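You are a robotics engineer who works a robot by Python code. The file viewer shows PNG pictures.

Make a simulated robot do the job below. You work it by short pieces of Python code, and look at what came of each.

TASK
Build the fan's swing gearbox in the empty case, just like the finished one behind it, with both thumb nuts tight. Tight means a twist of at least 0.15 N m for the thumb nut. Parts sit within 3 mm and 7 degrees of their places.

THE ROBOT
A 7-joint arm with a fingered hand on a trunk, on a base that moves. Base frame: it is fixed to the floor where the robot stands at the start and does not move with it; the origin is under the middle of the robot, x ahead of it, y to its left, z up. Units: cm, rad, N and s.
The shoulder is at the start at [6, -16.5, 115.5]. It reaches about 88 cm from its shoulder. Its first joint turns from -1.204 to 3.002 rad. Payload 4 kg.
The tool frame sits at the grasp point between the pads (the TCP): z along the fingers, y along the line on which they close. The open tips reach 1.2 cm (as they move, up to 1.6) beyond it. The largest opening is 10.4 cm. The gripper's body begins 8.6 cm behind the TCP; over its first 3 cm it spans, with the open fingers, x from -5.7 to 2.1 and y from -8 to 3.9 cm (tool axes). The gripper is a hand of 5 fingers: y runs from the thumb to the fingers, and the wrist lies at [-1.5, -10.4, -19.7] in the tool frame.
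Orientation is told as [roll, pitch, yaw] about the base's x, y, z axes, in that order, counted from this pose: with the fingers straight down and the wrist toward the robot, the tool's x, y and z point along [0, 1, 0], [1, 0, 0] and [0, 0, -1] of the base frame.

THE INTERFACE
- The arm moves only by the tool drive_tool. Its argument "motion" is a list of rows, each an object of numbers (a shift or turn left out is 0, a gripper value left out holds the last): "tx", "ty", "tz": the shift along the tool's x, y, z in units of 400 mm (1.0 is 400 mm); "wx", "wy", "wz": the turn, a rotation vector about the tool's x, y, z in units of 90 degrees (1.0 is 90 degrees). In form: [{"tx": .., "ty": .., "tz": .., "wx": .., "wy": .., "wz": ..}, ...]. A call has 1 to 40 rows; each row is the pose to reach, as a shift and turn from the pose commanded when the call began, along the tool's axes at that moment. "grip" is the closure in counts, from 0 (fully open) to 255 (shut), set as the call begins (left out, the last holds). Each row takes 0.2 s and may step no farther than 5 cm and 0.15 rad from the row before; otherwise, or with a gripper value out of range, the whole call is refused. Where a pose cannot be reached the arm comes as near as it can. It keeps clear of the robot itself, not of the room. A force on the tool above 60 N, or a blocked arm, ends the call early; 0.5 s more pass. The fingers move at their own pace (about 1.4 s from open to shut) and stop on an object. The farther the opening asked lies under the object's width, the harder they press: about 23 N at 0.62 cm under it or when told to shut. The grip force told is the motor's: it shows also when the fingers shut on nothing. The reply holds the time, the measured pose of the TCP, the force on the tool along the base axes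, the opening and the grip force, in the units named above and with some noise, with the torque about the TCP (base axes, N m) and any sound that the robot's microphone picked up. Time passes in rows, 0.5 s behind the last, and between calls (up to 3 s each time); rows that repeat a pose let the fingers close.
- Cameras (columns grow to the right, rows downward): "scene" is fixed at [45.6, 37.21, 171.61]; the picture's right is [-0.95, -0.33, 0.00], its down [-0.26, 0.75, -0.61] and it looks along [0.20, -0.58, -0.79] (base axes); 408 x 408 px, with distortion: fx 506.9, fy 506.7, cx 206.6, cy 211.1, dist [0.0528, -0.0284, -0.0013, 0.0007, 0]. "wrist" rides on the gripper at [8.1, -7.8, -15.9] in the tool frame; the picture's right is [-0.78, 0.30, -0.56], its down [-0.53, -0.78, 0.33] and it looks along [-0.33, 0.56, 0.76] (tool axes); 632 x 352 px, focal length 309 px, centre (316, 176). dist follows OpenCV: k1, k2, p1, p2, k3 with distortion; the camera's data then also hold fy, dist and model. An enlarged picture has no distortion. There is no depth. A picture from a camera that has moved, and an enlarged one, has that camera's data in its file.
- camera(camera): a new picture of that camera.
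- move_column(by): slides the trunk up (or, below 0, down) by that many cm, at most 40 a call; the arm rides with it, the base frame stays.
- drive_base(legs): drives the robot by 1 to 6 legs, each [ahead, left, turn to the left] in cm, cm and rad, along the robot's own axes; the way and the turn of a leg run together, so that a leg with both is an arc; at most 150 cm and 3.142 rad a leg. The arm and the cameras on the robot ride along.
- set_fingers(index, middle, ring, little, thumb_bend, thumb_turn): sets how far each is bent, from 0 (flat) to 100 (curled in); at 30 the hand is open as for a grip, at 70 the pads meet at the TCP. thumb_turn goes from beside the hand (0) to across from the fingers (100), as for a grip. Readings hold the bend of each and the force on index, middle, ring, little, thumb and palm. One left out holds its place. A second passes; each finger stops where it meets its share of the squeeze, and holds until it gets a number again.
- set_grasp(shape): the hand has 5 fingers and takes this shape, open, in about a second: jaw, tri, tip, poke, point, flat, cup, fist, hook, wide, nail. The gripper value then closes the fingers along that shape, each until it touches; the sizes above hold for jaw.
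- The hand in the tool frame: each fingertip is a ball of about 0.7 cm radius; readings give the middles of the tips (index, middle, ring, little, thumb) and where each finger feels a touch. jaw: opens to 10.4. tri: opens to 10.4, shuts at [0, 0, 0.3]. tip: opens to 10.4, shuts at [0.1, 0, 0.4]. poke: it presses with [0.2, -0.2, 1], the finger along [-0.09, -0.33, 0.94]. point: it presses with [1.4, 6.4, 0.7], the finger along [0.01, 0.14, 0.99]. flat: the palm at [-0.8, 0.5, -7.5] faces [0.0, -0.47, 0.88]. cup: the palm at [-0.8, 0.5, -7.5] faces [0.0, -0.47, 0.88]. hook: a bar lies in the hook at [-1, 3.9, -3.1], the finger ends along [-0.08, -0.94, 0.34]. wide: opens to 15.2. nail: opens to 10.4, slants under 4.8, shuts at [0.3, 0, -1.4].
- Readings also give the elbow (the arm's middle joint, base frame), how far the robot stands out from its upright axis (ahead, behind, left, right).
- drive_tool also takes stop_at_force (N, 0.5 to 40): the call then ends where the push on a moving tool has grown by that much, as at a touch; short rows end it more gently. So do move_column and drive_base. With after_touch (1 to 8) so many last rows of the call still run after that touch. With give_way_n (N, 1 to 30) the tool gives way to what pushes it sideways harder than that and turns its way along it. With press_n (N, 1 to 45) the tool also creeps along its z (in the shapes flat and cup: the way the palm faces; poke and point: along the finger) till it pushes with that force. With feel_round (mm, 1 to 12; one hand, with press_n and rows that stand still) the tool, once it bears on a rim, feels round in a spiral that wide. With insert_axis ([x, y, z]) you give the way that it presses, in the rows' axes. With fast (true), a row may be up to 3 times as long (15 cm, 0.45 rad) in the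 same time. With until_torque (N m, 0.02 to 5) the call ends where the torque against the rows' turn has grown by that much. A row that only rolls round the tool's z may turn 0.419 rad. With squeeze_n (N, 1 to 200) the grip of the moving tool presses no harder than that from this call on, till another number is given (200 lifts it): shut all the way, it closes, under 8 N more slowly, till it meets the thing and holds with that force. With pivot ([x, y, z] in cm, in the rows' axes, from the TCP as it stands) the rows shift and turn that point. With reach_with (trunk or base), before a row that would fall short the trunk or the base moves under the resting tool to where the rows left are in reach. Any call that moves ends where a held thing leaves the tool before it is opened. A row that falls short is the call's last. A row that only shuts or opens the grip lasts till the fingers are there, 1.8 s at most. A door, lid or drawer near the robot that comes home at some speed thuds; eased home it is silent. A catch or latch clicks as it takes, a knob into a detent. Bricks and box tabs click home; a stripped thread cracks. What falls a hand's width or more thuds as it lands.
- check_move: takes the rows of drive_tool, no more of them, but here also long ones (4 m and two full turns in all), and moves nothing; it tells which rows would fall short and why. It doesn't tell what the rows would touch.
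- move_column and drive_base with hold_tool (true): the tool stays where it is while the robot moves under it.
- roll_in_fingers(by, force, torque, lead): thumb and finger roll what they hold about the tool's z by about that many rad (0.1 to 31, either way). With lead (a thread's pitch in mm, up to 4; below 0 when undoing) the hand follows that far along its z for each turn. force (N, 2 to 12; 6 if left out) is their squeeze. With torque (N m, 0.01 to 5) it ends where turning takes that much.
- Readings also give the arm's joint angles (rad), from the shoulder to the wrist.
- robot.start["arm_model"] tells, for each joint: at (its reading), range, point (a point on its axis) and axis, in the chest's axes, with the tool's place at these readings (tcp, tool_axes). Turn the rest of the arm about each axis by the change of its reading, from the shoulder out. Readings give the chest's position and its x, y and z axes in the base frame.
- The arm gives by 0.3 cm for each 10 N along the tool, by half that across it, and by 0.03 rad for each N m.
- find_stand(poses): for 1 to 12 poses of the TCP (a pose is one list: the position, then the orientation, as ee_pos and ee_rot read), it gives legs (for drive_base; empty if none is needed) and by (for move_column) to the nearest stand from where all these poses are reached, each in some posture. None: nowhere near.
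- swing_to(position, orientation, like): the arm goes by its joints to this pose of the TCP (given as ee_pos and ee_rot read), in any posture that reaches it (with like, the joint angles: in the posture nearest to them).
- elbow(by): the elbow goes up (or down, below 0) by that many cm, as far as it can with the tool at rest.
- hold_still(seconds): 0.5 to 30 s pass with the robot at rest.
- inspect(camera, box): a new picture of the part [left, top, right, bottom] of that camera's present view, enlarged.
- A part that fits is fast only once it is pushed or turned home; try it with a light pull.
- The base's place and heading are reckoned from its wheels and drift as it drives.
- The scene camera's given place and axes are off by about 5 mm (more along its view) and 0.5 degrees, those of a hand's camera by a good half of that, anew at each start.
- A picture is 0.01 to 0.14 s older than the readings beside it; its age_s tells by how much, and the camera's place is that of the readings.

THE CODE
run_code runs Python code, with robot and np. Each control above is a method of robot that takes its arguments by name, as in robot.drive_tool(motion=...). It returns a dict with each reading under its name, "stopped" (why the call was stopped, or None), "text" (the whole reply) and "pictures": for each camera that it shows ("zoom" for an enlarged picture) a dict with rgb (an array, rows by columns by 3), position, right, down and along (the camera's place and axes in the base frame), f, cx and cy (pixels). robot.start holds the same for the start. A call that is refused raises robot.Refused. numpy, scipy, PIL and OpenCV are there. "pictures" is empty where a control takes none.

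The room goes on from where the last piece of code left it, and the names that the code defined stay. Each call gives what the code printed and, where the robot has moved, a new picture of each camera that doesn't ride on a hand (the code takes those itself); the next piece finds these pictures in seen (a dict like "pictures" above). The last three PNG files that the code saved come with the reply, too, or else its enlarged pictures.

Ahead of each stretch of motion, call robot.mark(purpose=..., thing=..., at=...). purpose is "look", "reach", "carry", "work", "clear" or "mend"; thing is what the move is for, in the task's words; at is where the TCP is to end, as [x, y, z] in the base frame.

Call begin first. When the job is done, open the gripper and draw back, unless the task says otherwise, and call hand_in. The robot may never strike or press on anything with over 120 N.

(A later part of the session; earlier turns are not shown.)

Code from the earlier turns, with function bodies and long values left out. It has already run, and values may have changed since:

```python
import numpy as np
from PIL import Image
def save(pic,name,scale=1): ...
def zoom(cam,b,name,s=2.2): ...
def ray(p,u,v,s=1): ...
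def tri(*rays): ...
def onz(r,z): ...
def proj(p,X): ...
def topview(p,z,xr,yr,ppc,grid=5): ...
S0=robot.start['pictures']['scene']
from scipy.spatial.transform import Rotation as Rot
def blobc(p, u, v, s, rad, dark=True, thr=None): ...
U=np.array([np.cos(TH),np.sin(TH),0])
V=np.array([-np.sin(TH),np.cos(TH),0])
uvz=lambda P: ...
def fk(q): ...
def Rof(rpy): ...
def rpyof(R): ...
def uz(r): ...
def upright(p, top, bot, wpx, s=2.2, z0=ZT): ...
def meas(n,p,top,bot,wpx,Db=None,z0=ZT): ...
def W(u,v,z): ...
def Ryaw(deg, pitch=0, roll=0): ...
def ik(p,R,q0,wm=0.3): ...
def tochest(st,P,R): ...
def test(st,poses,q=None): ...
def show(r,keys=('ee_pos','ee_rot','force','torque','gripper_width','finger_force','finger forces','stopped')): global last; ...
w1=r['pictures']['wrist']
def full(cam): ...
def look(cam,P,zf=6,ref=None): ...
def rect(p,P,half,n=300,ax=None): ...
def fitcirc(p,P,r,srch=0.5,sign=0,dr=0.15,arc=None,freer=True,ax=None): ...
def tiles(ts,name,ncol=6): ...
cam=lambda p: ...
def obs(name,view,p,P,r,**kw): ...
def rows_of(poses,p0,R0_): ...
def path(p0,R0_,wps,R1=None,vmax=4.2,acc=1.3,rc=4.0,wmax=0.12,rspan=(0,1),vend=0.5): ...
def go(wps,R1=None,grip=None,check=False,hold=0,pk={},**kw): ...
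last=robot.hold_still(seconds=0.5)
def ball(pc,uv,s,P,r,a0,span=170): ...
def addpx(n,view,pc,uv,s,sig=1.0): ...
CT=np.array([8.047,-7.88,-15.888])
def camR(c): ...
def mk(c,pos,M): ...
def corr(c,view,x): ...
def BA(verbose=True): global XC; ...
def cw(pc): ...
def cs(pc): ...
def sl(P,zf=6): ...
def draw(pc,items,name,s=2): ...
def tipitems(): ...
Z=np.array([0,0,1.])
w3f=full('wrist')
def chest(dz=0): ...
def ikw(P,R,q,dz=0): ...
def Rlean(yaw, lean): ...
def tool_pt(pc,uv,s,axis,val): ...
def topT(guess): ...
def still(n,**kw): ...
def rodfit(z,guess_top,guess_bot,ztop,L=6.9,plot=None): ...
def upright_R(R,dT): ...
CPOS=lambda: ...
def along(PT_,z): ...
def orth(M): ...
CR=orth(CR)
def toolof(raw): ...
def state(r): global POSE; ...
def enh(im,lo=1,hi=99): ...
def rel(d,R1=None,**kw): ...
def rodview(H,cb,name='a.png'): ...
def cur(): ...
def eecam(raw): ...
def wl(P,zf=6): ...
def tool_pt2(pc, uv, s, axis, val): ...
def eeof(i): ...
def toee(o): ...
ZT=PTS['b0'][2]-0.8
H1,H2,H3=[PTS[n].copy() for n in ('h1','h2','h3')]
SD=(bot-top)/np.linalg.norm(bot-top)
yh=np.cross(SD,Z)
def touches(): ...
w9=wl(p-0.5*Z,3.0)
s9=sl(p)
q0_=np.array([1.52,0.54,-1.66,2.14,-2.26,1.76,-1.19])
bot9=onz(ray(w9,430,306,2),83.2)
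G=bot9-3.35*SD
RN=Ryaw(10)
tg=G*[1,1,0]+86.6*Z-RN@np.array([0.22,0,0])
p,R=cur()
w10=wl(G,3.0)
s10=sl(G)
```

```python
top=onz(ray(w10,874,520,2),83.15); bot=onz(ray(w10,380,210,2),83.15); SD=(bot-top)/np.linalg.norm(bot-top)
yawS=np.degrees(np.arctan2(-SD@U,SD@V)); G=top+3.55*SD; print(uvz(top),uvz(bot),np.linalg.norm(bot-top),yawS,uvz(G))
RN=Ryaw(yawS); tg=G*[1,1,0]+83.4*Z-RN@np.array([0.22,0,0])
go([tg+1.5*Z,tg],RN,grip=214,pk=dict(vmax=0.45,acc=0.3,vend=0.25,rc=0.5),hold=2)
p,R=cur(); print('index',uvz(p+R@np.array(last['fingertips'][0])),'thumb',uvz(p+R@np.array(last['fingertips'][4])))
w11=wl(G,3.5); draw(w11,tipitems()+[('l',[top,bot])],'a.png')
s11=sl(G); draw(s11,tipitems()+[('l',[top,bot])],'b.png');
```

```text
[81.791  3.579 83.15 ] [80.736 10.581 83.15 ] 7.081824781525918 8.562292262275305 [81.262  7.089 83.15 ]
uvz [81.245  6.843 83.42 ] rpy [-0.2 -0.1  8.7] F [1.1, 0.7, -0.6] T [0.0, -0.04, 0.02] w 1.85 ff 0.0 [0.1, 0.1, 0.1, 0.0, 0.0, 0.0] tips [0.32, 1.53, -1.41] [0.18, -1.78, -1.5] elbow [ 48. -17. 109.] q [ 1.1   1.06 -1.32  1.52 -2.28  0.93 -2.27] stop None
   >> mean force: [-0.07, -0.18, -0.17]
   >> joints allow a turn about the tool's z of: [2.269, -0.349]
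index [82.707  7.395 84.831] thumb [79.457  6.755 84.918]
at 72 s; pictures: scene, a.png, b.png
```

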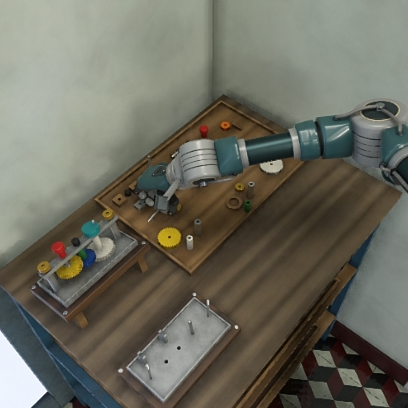

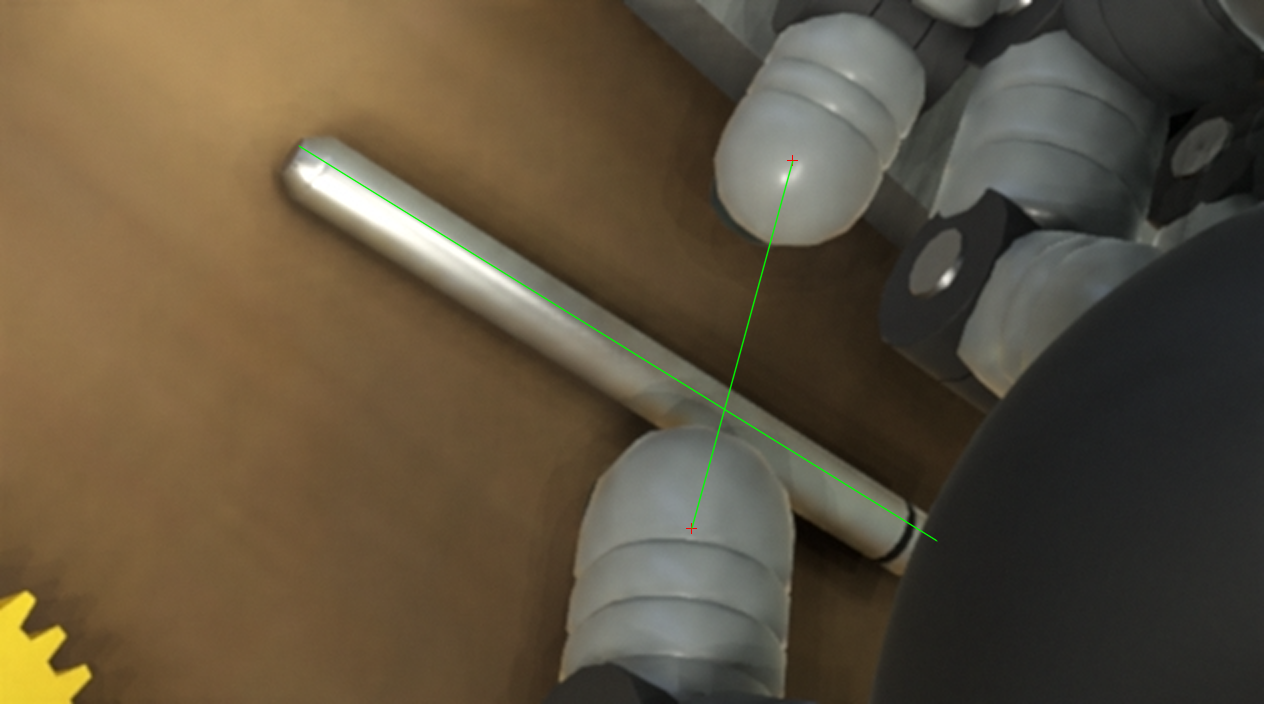

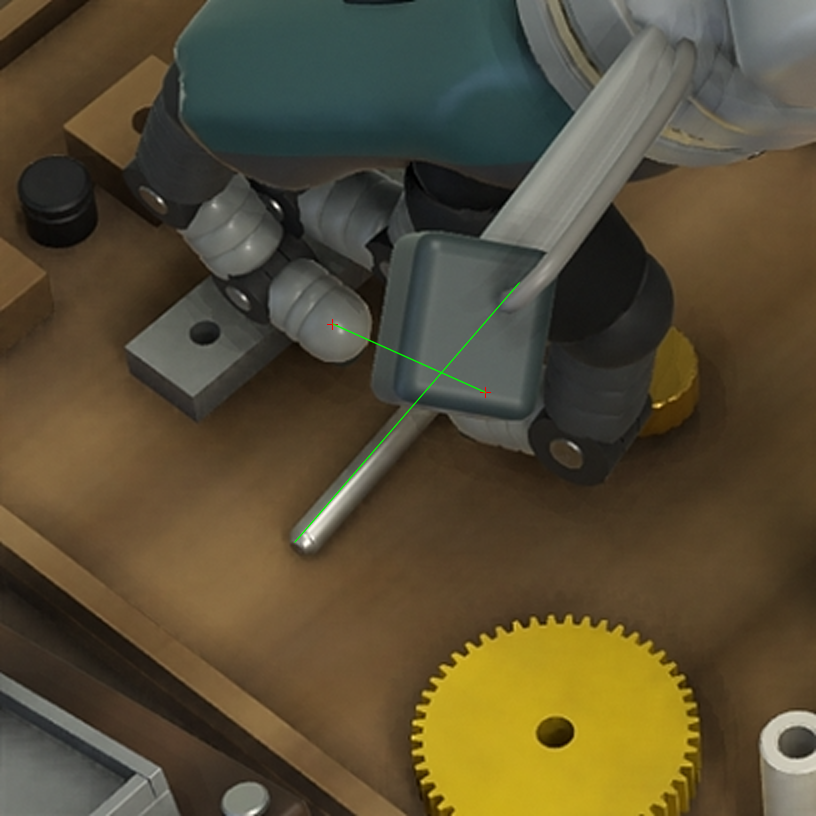

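```python
p,R=cur(); yh=R[:,1]
go([p-0.28*yh-0.7*Z],R,pk=dict(vmax=0.35,acc=0.3,vend=0.25))
still(4,press_n=3)
p,R=cur(); print('index',uvz(p+R@np.array(last['fingertips'][0])),'thumb',uvz(p+R@np.array(last['fingertips'][4])))
still(7,grip=255,squeeze_n=5,press_n=3)
p,R=cur(); print('index',uvz(p+R@np.array(last['fingertips'][0])),'thumb',uvz(p+R@np.array(last['fingertips'][4])))
w11=wl(G,3.5); draw(w11,tipitems()+[('l',[top,bot])],'a.png')
s11=sl(G); draw(s11,tipitems()+[('l',[top,bot])],'b.png');
```

```text
uvz [81.044  7.    82.71 ] rpy [-0.2 -0.2  8.7] F [-0.9, -1.1, -0.3] T [-0.01, 0.01, 0.0] w 1.75 ff 0.1 [0.0, 0.1, 0.0, 0.0, 0.0, 0.0] tips [0.35, 1.56, -1.45] [0.23, -1.72, -1.55] elbow [ 48. -18. 109.] q [ 1.09  1.06 -1.32  1.52 -2.29  0.92 -2.26] stop None
   >> joints allow a turn about the tool's z of: [2.269, -0.349]
uvz [80.942  7.067 82.59 ] rpy [ 0.1 -0.2  8.4] F [-0.1, 1.0, 3.5] T [-0.04, -0.09, 0.01] w 1.75 ff 0.0 [3.9, 0.1, 0.0, 0.0, 0.0, 0.0] tips [0.35, 1.56, -1.45] [0.23, -1.72, -1.55] elbow [ 47. -18. 109.] q [ 1.08  1.06 -1.32  1.52 -2.3   0.91 -2.25] stop None
   >> mean force: [0.12, 0.02, 1.12]
   >> touch: [[-0.06, 3.25, -1.33], -, -, -, -]
   >> joints allow a turn about the tool's z of: [2.094, -0.349]
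index [82.428  7.638 84.047] thumb [79.201  7.038 84.134]
uvz [81.045  6.914 82.   ] rpy [ 0.1 -0.2  8.6] F [1.5, 1.7, 3.0] T [0.05, -0.01, 0.02] w 0.14 ff 5.5 [6.2, 0.1, 0.0, 0.1, 4.8, 0.0] tips [0.44, 0.56, -1.41] [0.26, -1.03, -1.59] elbow [ 48. -17. 109.] q [ 1.08  1.06 -1.32  1.51 -2.3   0.9  -2.25] stop None
   >> mean force: [0.69, -0.12, 2.23]
   >> touch: [[0.45, 0.26, -0.84], -, -, -, [0.2, -0.49, -1.06]]
   >> joints allow a turn about the tool's z of: [2.094, -0.349]
index [81.53   7.429 83.413] thumb [79.984  7.014 83.587]
at 77 s; pictures: scene, a.png, b.png
```

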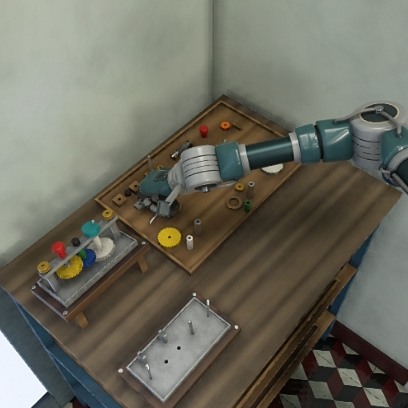

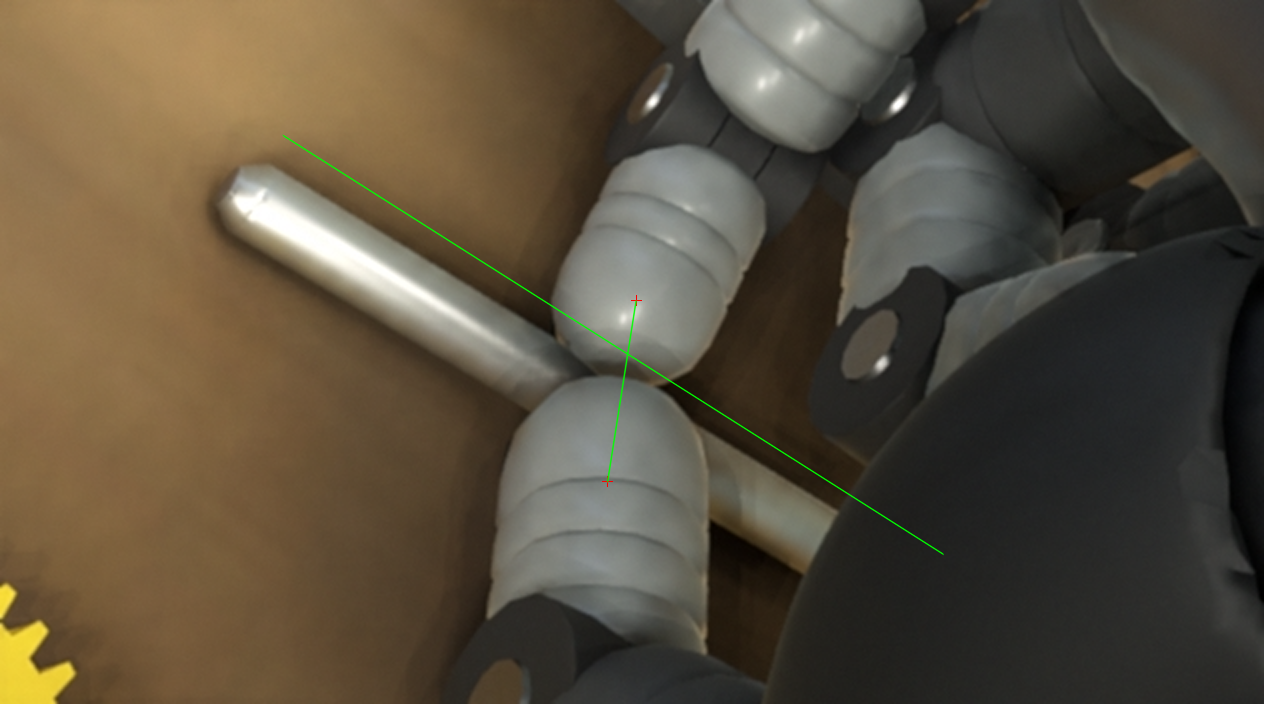

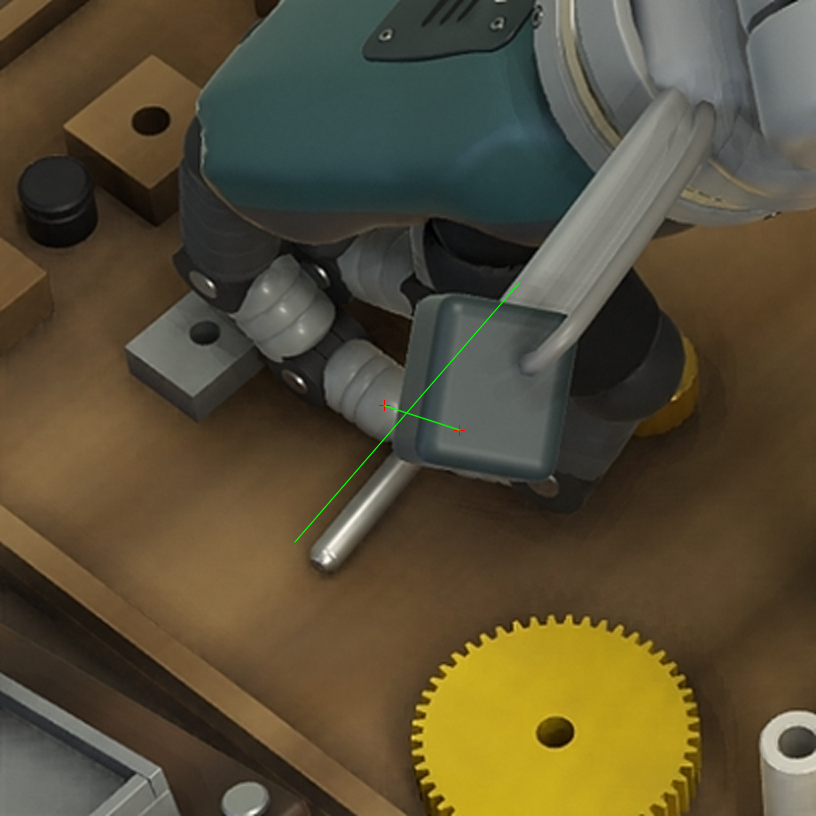

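```python
robot.mark(purpose='mend',thing='dropped shaft',at=list(H2+3*Z))
p,R=cur()
go([p+2.6*Z],R,pk=dict(vmax=0.7,acc=0.3,vend=0.3))
p,R=cur()
w12=wl(p+1*Z,3.2); draw(w12,tipitems(),'a.png')
s12=sl(p); draw(s12,tipitems(),'b.png');
```

```text
uvz [80.952  6.931 84.57 ] rpy [ 0.  -0.1  8.5] F [0.7, 1.0, 0.4] T [-0.03, 0.01, 0.01] w 0.11 ff 4.9 [3.4, 0.0, 0.1, 0.0, 3.6, 0.1] tips [0.44, 0.56, -1.41] [0.26, -1.03, -1.59] elbow [ 48. -18. 110.] q [ 1.11  1.08 -1.3   1.54 -2.27  0.95 -2.27] stop None
   >> touch: [[0.18, 0.04, -1.05], -, -, -, [0.14, -0.5, -0.96]]
   >> joints allow a turn about the tool's z of: [2.269, -0.349]
at 78 s; pictures: scene, a.png, b.png
```

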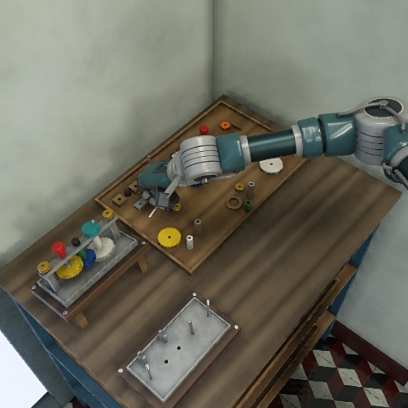

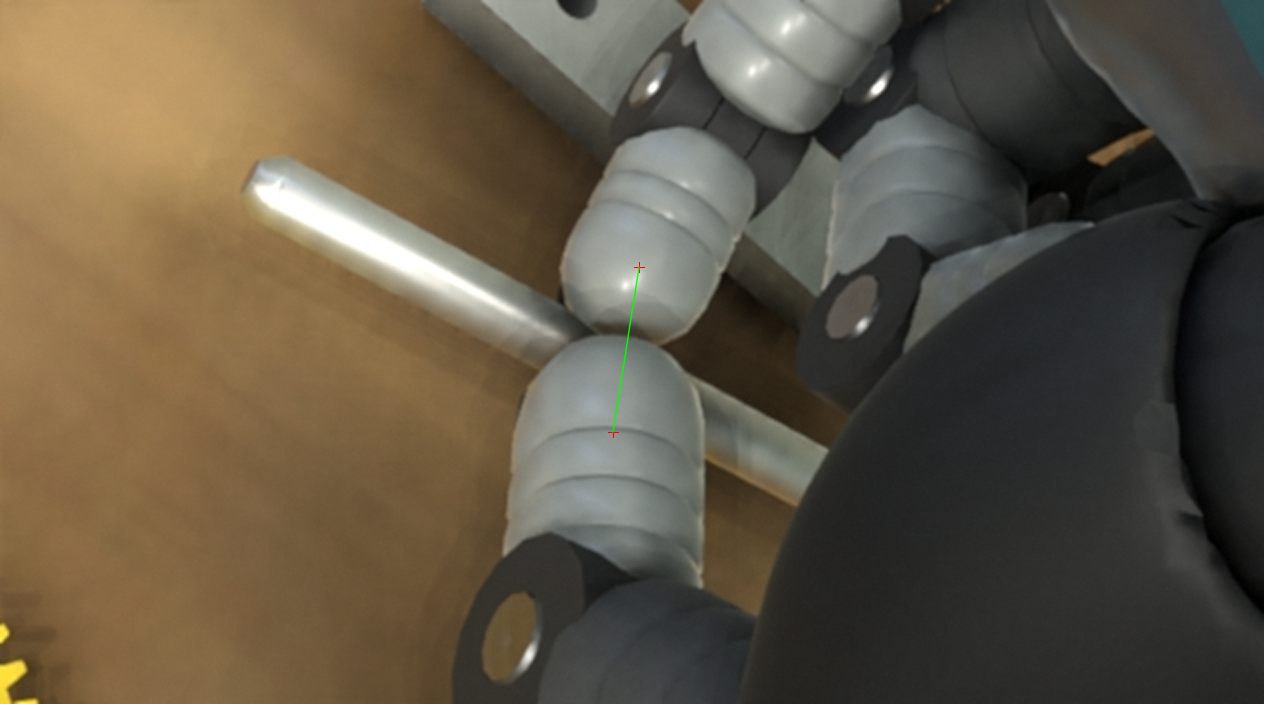

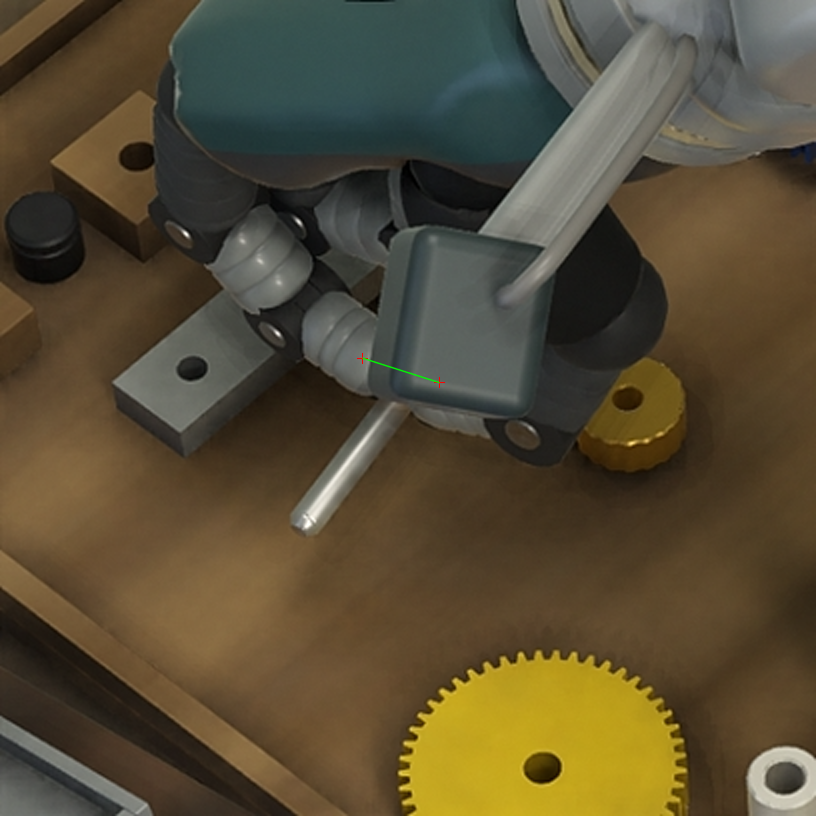

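```python
e1=tool_pt2(w12,(253,177),2,2,-0.95); e2=tool_pt2(w12,(812,477),2,2,-0.95); print(e1,e2)
print('scene end',tool_pt(s12,(301,526),2,2,-0.95))
dT=(e1-e2)/np.linalg.norm(e1-e2); print(dT)
def Rins(yaw,dT,lean=90):
    R=Rlean(yaw,90); Ru=upright_R(R,dT)
    return Ru@Rot.from_euler('y',np.radians(90-lean)).as_matrix()
p,R=cur()
for yaw,ln in ((52,90),(52,82),(52,75)):
    Rp=Rins(yaw,dT,ln); tg=H2+5.0*Z-Rp@e1
    wps=[p+11*Z-1*U,W(66,16,99),tg*[1,1,0]+98*Z,tg]
    print(yaw,ln,uvz(tg)); go(wps,Rp,check=True,pk=dict(rc=5,rspan=(0.15,0.9),vmax=3.2,acc=0.7))
```

```text
[ 3.891 -0.455 -0.95 ] [-2.291 -0.068 -0.95 ]
scene end [ 3.826 -0.509 -0.95 ]
[ 0.998 -0.062  0.   ]
52 90 [56.637 27.12  93.438]
26 would fall short: row 22, 23, 24, 25, 26 (row 22: joint 3, 6 at its end (1 is at the shoulder); short by 0.8 cm and 0.035 rad; another posture of the arm reaches the last pose; with reach_with the robot looks for a place from which the rows are in reach)
fingertips at the last pose, as now bent (base frame): [[62.4, 5.9, 93.0], [59.5, 9.2, 94.3], [58.8, 9.6, 95.8], [58.4, 9.9, 97.0], [61.0, 5.3, 93.0]]
52 82 [57.063 26.801 93.268]
25 every row is in reach
fingertips at the last pose, as now bent (base frame): [[62.6, 5.5, 93.0], [59.8, 8.5, 94.9], [59.3, 8.8, 96.5], [59.0, 9.0, 97.8], [61.3, 4.9, 93.1]]
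52 75 [57.419 26.539 93.06 ]
23 every row is in reach
fingertips at the last pose, as now bent (base frame): [[62.9, 5.1, 93.0], [60.1, 7.9, 95.3], [59.7, 8.0, 97.0], [59.5, 8.0, 98.3], [61.5, 4.5, 93.1]]
at 78 s; pictures: scene
```

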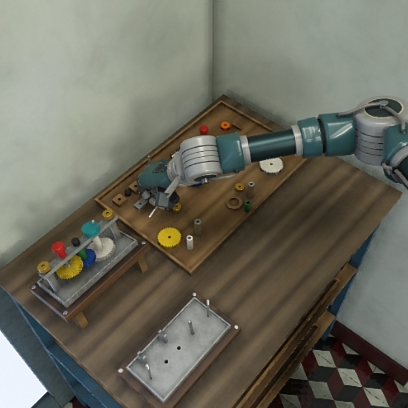

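```python
p,R=cur(); print(last['chest position'])
for dz in (-9,-13,-17):
    q=np.array(last['joint angles']); q,e,el=ikw(p,R,q,dz); print(dz,'now',round(e,2),q,el)
    Rp=Rins(52,dT,90); tg=H2-0.8*Z-Rp@e1
    ps=path(p,R,[p+11*Z-1*U,W(66,16,99),tg*[1,1,0]+98*Z,tg],Rp,rc=5,rspan=(0.15,0.8),vmax=3.2,acc=0.7)
    for P_,R_ in ps[2::3]+[ps[-1]]: q,e,el=ikw(P_,R_,q,dz)
    print('   end',round(e,2),q,el)
    q=np.array(last['joint angles'])
    for n,(u,v,z_,yw) in [('shaft3',(89.2,0.8,89,0)),('orange',(86.8,-23.5,83.5,-25)),('white',(70,-20,83.5,-35)),('green',(66.4,-6,85,-20)),('case',(55.7,24,85.5,0)),('caseL',(55.7,35,91,0))]:
        q,e,el=ikw(W(u,v,z_),Ryaw(yw),q,dz); print('   ',n,round(e,2),np.round(q,2),np.round(el))
```

```text
[15.81, 10.9, 116.99]
-9 now 0.0 [ 1.477  1.13  -1.552  1.6   -2.086  1.036 -2.293] [ 48.281 -18.819 106.397]
   end 1.05 [ 1.958 -0.298 -2.556  2.102 -2.246  1.997 -1.699] [ 46.213  24.445 118.586]
    shaft3 0.0 [ 1.6   1.02 -1.59  1.2  -1.94  1.04 -2.49] [ 51. -16. 108.]
    orange 0.0 [ 1.44  1.27 -1.54  1.02 -1.96  0.94 -2.43] [ 45. -22. 106.]
    white 0.0 [ 0.55  1.76 -0.84  1.85 -2.16  1.07 -1.72] [ 33. -29. 113.]
    green 0.01 [ 0.03  1.73 -0.24  2.16 -2.22  1.19 -1.63] [ 36. -28. 113.]
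    case 0.01 [-1.02  2.55  0.88  2.31 -2.08  1.31 -0.98] [ 52.  -4. 122.]
    caseL 5.23 [-1.14  2.56  1.24  2.15 -1.94  1.43 -1.18] [ 54.  -3. 120.]
-13 now 0.0 [ 1.561  1.134 -1.548  1.606 -2.028  1.108 -2.332] [ 48.263 -18.895 103.778]
   end 0.01 [ 2.057 -0.276 -2.52   2.169 -2.231  1.997 -1.718] [ 45.514  23.438 117.687]
    shaft3 0.0 [ 1.68  1.02 -1.59  1.19 -1.91  1.11 -2.52] [ 51. -16. 106.]
    orange 0.0 [ 1.54  1.28 -1.54  1.03 -1.96  1.03 -2.47] [ 45. -23. 104.]
    white 0.0 [ 0.68  1.78 -0.84  1.87 -2.1   1.16 -1.81] [ 32. -29. 109.]
    green 0.0 [ 0.02  1.92 -0.21  2.16 -2.07  1.1  -1.61] [ 36. -26. 115.]
    case 0.01 [-0.93  2.53  0.92  2.31 -1.95  1.32 -1.06] [ 51.  -5. 120.]
    caseL 4.62 [-1.14  2.56  1.35  2.12 -1.88  1.52 -1.24] [ 53.  -3. 116.]
-17 now 0.0 [ 1.649  1.128 -1.548  1.597 -1.973  1.178 -2.369] [ 48.338 -18.768 101.21 ]
   end 0.01 [ 2.189 -0.241 -2.458  2.225 -2.195  1.953 -1.771] [ 44.207  21.773 117.666]
    shaft3 0.0 [ 1.76  1.   -1.6   1.16 -1.88  1.18 -2.56] [ 51. -15. 104.]
    orange 0.0 [ 1.64  1.28 -1.56  1.03 -1.96  1.11 -2.51] [ 45. -22. 101.]
    white 0.01 [ 0.67  1.8  -0.73  1.86 -2.02  1.23 -1.88] [ 32. -29. 106.]
    green 0.0 [ 0.1   1.96 -0.18  2.15 -1.95  1.15 -1.69] [ 34. -26. 113.]
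    case 0.01 [-0.83  2.51  0.96  2.3  -1.83  1.34 -1.15] [ 49.  -7. 118.]
    caseL 4.34 [-1.14  2.56  1.46  2.08 -1.82  1.6  -1.3 ] [ 53.  -3. 112.]
at 78 s; pictures: none, as the robot has not moved
```

```python
p,R=cur(); Rp=Rins(52,dT,90); tg=H2+(4.0+16)*Z-Rp@e1
wps=[p+13*Z-1*U,W(68,14,104),tg]
pk=dict(rc=6,rspan=(0.15,1),vmax=3.2,acc=0.7,vend=0.3,wmax=0.11)
go(wps,Rp,check=True,pk=pk)
go(wps,Rp,pk=pk)
print(last['chest position'])
p,R=cur()
w13=wl(p+R@np.array([1.5,0,-1]),3.2); draw(w13,tipitems()+[('l',[p+R@e1,p+R@e2],(255,255,0))],'a.png');
```

```text
26 every row is in reach
fingertips at the last pose, as now bent (base frame): [[62.4, 5.9, 108.0], [59.4, 9.1, 109.3], [58.8, 9.6, 110.8], [58.4, 9.9, 112.0], [61.0, 5.3, 108.0]]
uvz [ 56.771  27.092 108.34 ] rpy [-89.9  -3.7  52. ] F [0.7, 0.6, 0.3] T [0.0, -0.03, 0.02] w 0.05 ff 4.8 [3.5, 0.0, 0.0, 0.0, 3.6, 0.0] tips [0.44, 0.56, -1.41] [0.26, -1.03, -1.59] elbow [ 46.  18. 137.] q [ 2.22 -0.11 -2.35  2.27 -2.25  2.01 -1.91] stop None
   >> touch: [[0.12, -0.07, -1.01], -, -, -, [0.21, -0.53, -1.0]]
   >> joints allow a turn about the tool's z of: [0.349, -1.047]
[15.61, 11.19, 117.01]
at 85 s; pictures: scene, a.png
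```

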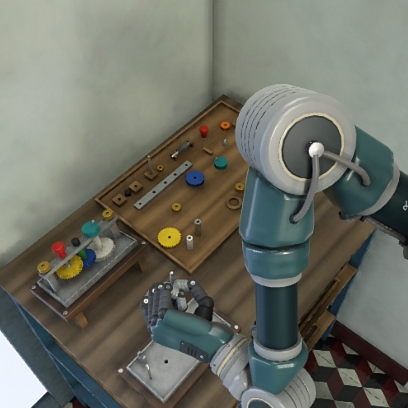

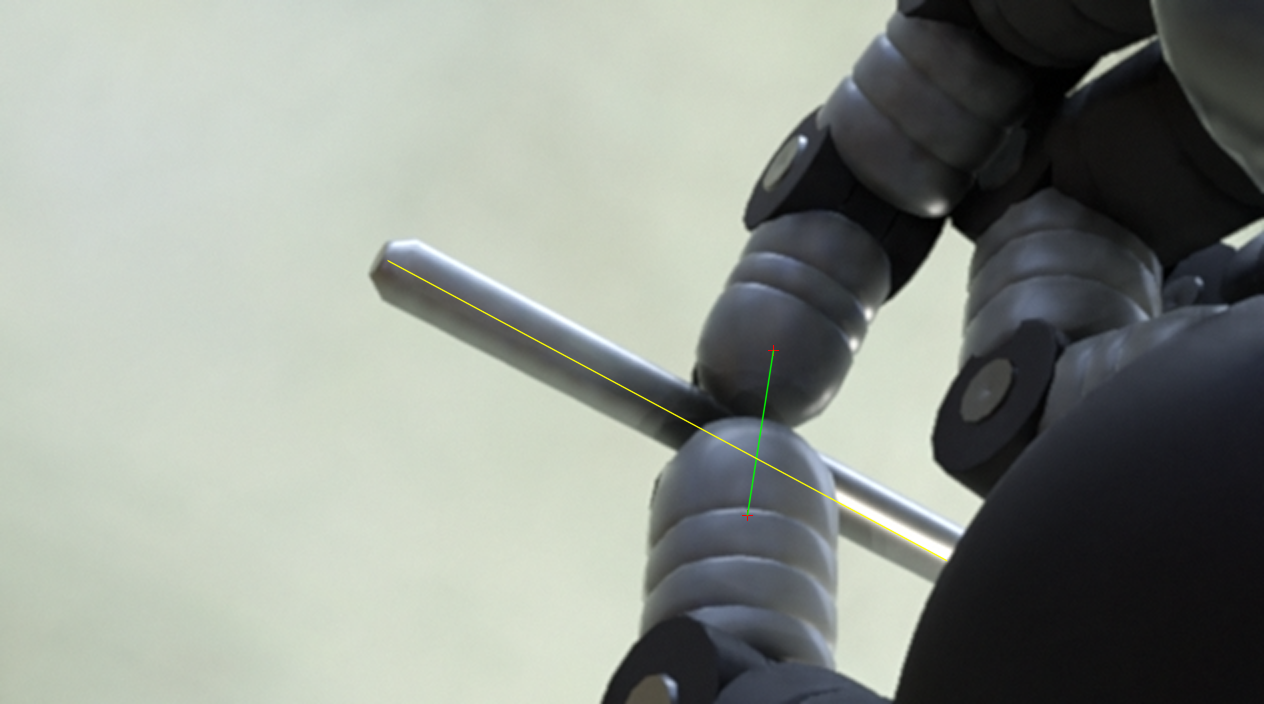

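```python
p,R=cur()
s13=sl(p+R@np.array([0,0,-1]),5); draw(s13,tipitems()+[('l',[p+R@e1,p+R@(e1-7.06*dT)],(255,255,0))],'a.png',2.2)
print('camera box',[uvz(p+R@np.array(c)-16*Z) for c in [(10.3,-6.8,-15.2),(8.5,-8.5,-16.9),(7,-7,-15.2)]],'wrist',uvz(p+R@np.array([-1.5,-10.4,-19.7])-16*Z))
print('edge',uvz(onz(ray(cs(S0),585,1019,2.5),82.4)),uvz(onz(ray(cs(S0),805,745,2.5),82.4)), uvz(onz(ray(cw(eecam(w3f)|{}),0,0),82.4)) if 0 else '')
w1c=cw(mk(w1,*(lambda pr:(pr[0]+pr[1]@CT,pr[1]@CR))(eeof(0)))); print('corner',uvz(onz(ray(w1c,258,604,2),82.4)))
save(full('wrist'),'b.png',2)
```

```text
camera box [array([41.013, 31.645, 81.647]), array([38.56 , 31.261, 83.336]), array([40.763, 31.315, 84.927])] wrist [34.8   30.969 93.197]
edge [42.129 28.57  82.4  ] [42.133  1.102 82.4  ] 
corner [42.724 40.48  82.4  ]
at 85 s; pictures: a.png, b.png
```

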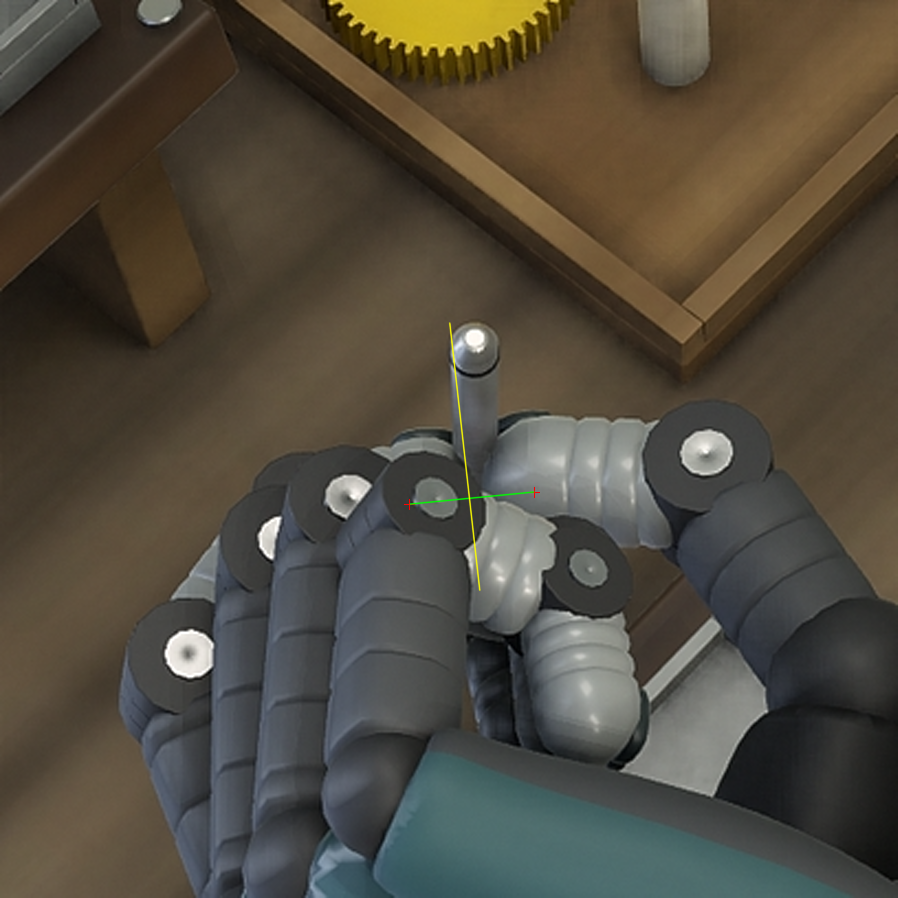

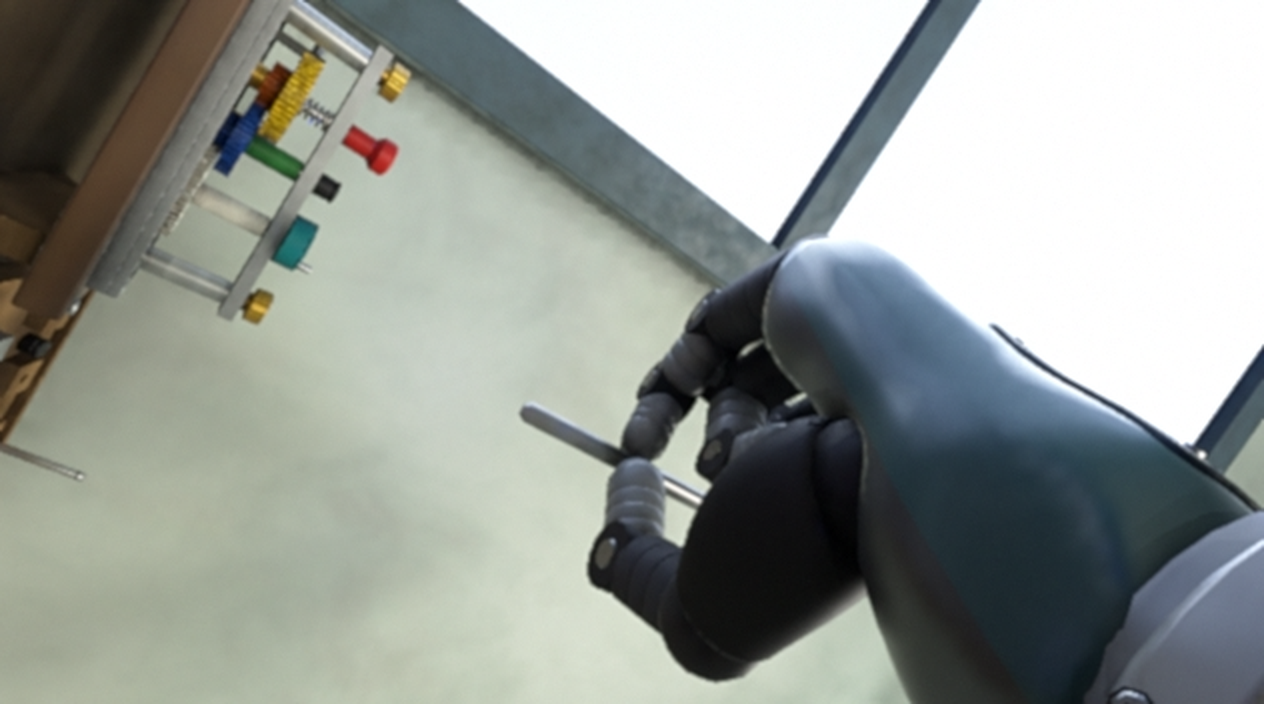

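```python
mz=robot.inspect(camera='wrist',box=[90,10,215,100])['pictures']['zoom']; save(mz,'a.png',2); mz['tool']=cur()
mz2=robot.inspect(camera='wrist',box=[55,70,180,170])['pictures']['zoom']; save(mz2,'b.png',2); mz2['tool']=cur()
state(robot.move_column(by=-14.0)); print(last['chest position'])
p,R=cur(); print(uvz(p+R@e1))
save(full('wrist'),'c.png',2)
```

```text
uvz [56.68  27.077 94.41 ] rpy [-89.9  -3.7  52. ] F [-0.2, 1.1, -0.2] T [0.0, 0.03, -0.05] w 0.05 ff 4.8 [3.5, 0.0, 0.0, 0.0, 3.6, 0.0] tips [0.44, 0.56, -1.41] [0.26, -1.03, -1.59] elbow [ 46.  18. 122.] q [ 2.22 -0.11 -2.35  2.27 -2.25  2.01 -1.91] stop None
   >> touch: [[0.19, 0.03, -1.01], -, -, -, [0.22, -0.5, -1.03]]
[15.72, 11.24, 103.18]
[55.802 27.508 90.5  ]
at 87 s; pictures: scene, a.png, b.png, c.png
```

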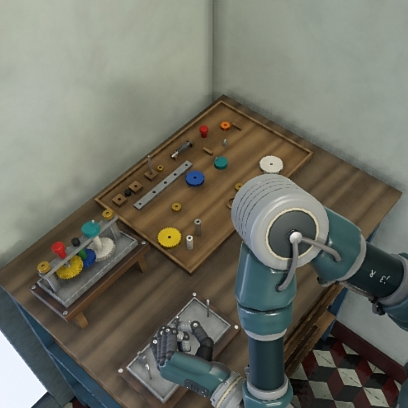

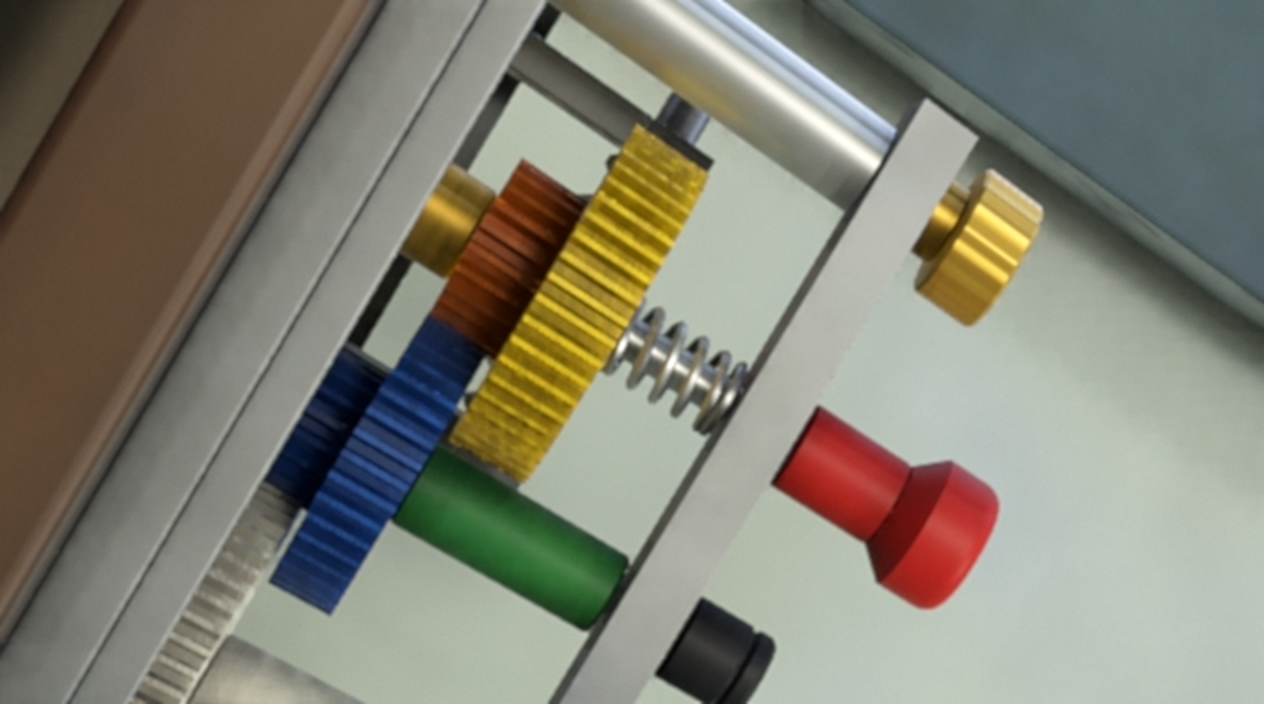

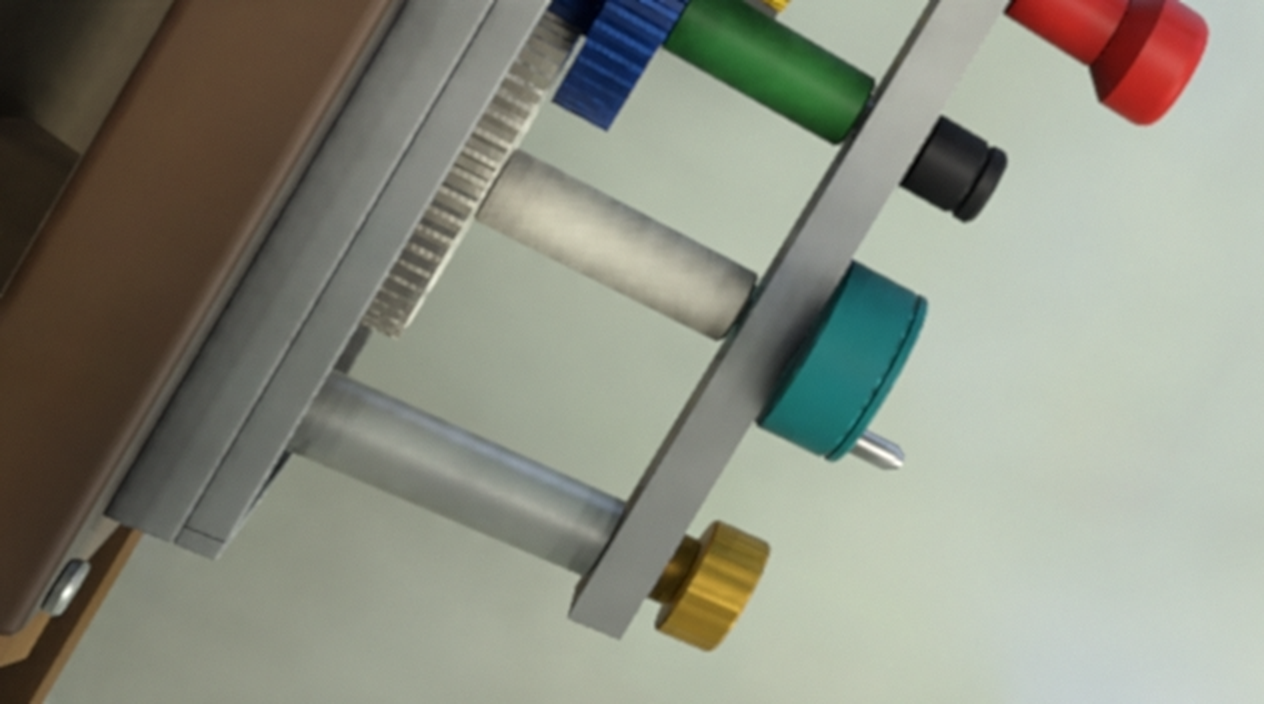

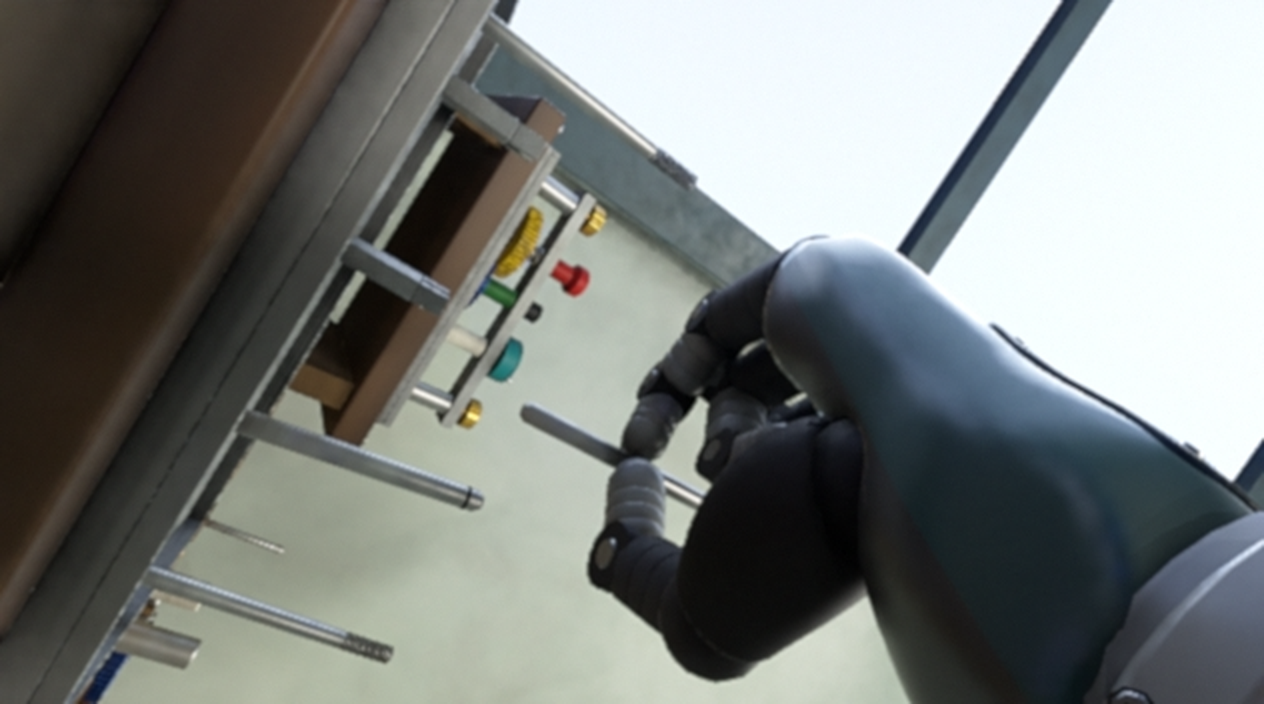

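```python
VC=(H1-H3)/np.linalg.norm(H1-H3); UC=np.cross(VC,Z)
SL=H1+3.9*VC; SR=H3-4.4*VC
p,R=cur()
wa=wl(SL+4.5*Z,3.2); wb=wl(SR+4.0*Z,3.2); wc=wl(p+R@np.array([2.6,0,-1]),3.2); wd=wl(H3+3.5*Z,3.2)
def pin(P,h,r): return [('l',[P+r*VC,P+r*VC+h*Z]),('l',[P-r*VC,P-r*VC+h*Z]),('p',P+h*Z),('p',P+1*Z)]
ims=[draw(wa,pin(SL,6.4,0.25),None,1),draw(wb,pin(SR,6.4,0.25),None,1),draw(wc,[('l',[H2+5*Z,H2+12*Z]),('p',H2+6*Z)],None,1),draw(wd,pin(H3,6.3,0.3),None,1)]
Image.fromarray(np.vstack([np.hstack(ims[:2]),np.hstack(ims[2:])])).save('a.png')
s14=sl(H2+9*Z,5); draw(s14,[('p',SL+6.4*Z),('p',SR+6.4*Z),('p',SR),('c',H3,0.34),('p',H2+13.03*Z),('l',[H2+6*Z,H2+13*Z])],'b.png',2.2);
```

```text
at 87 s; pictures: a.png, b.png
```

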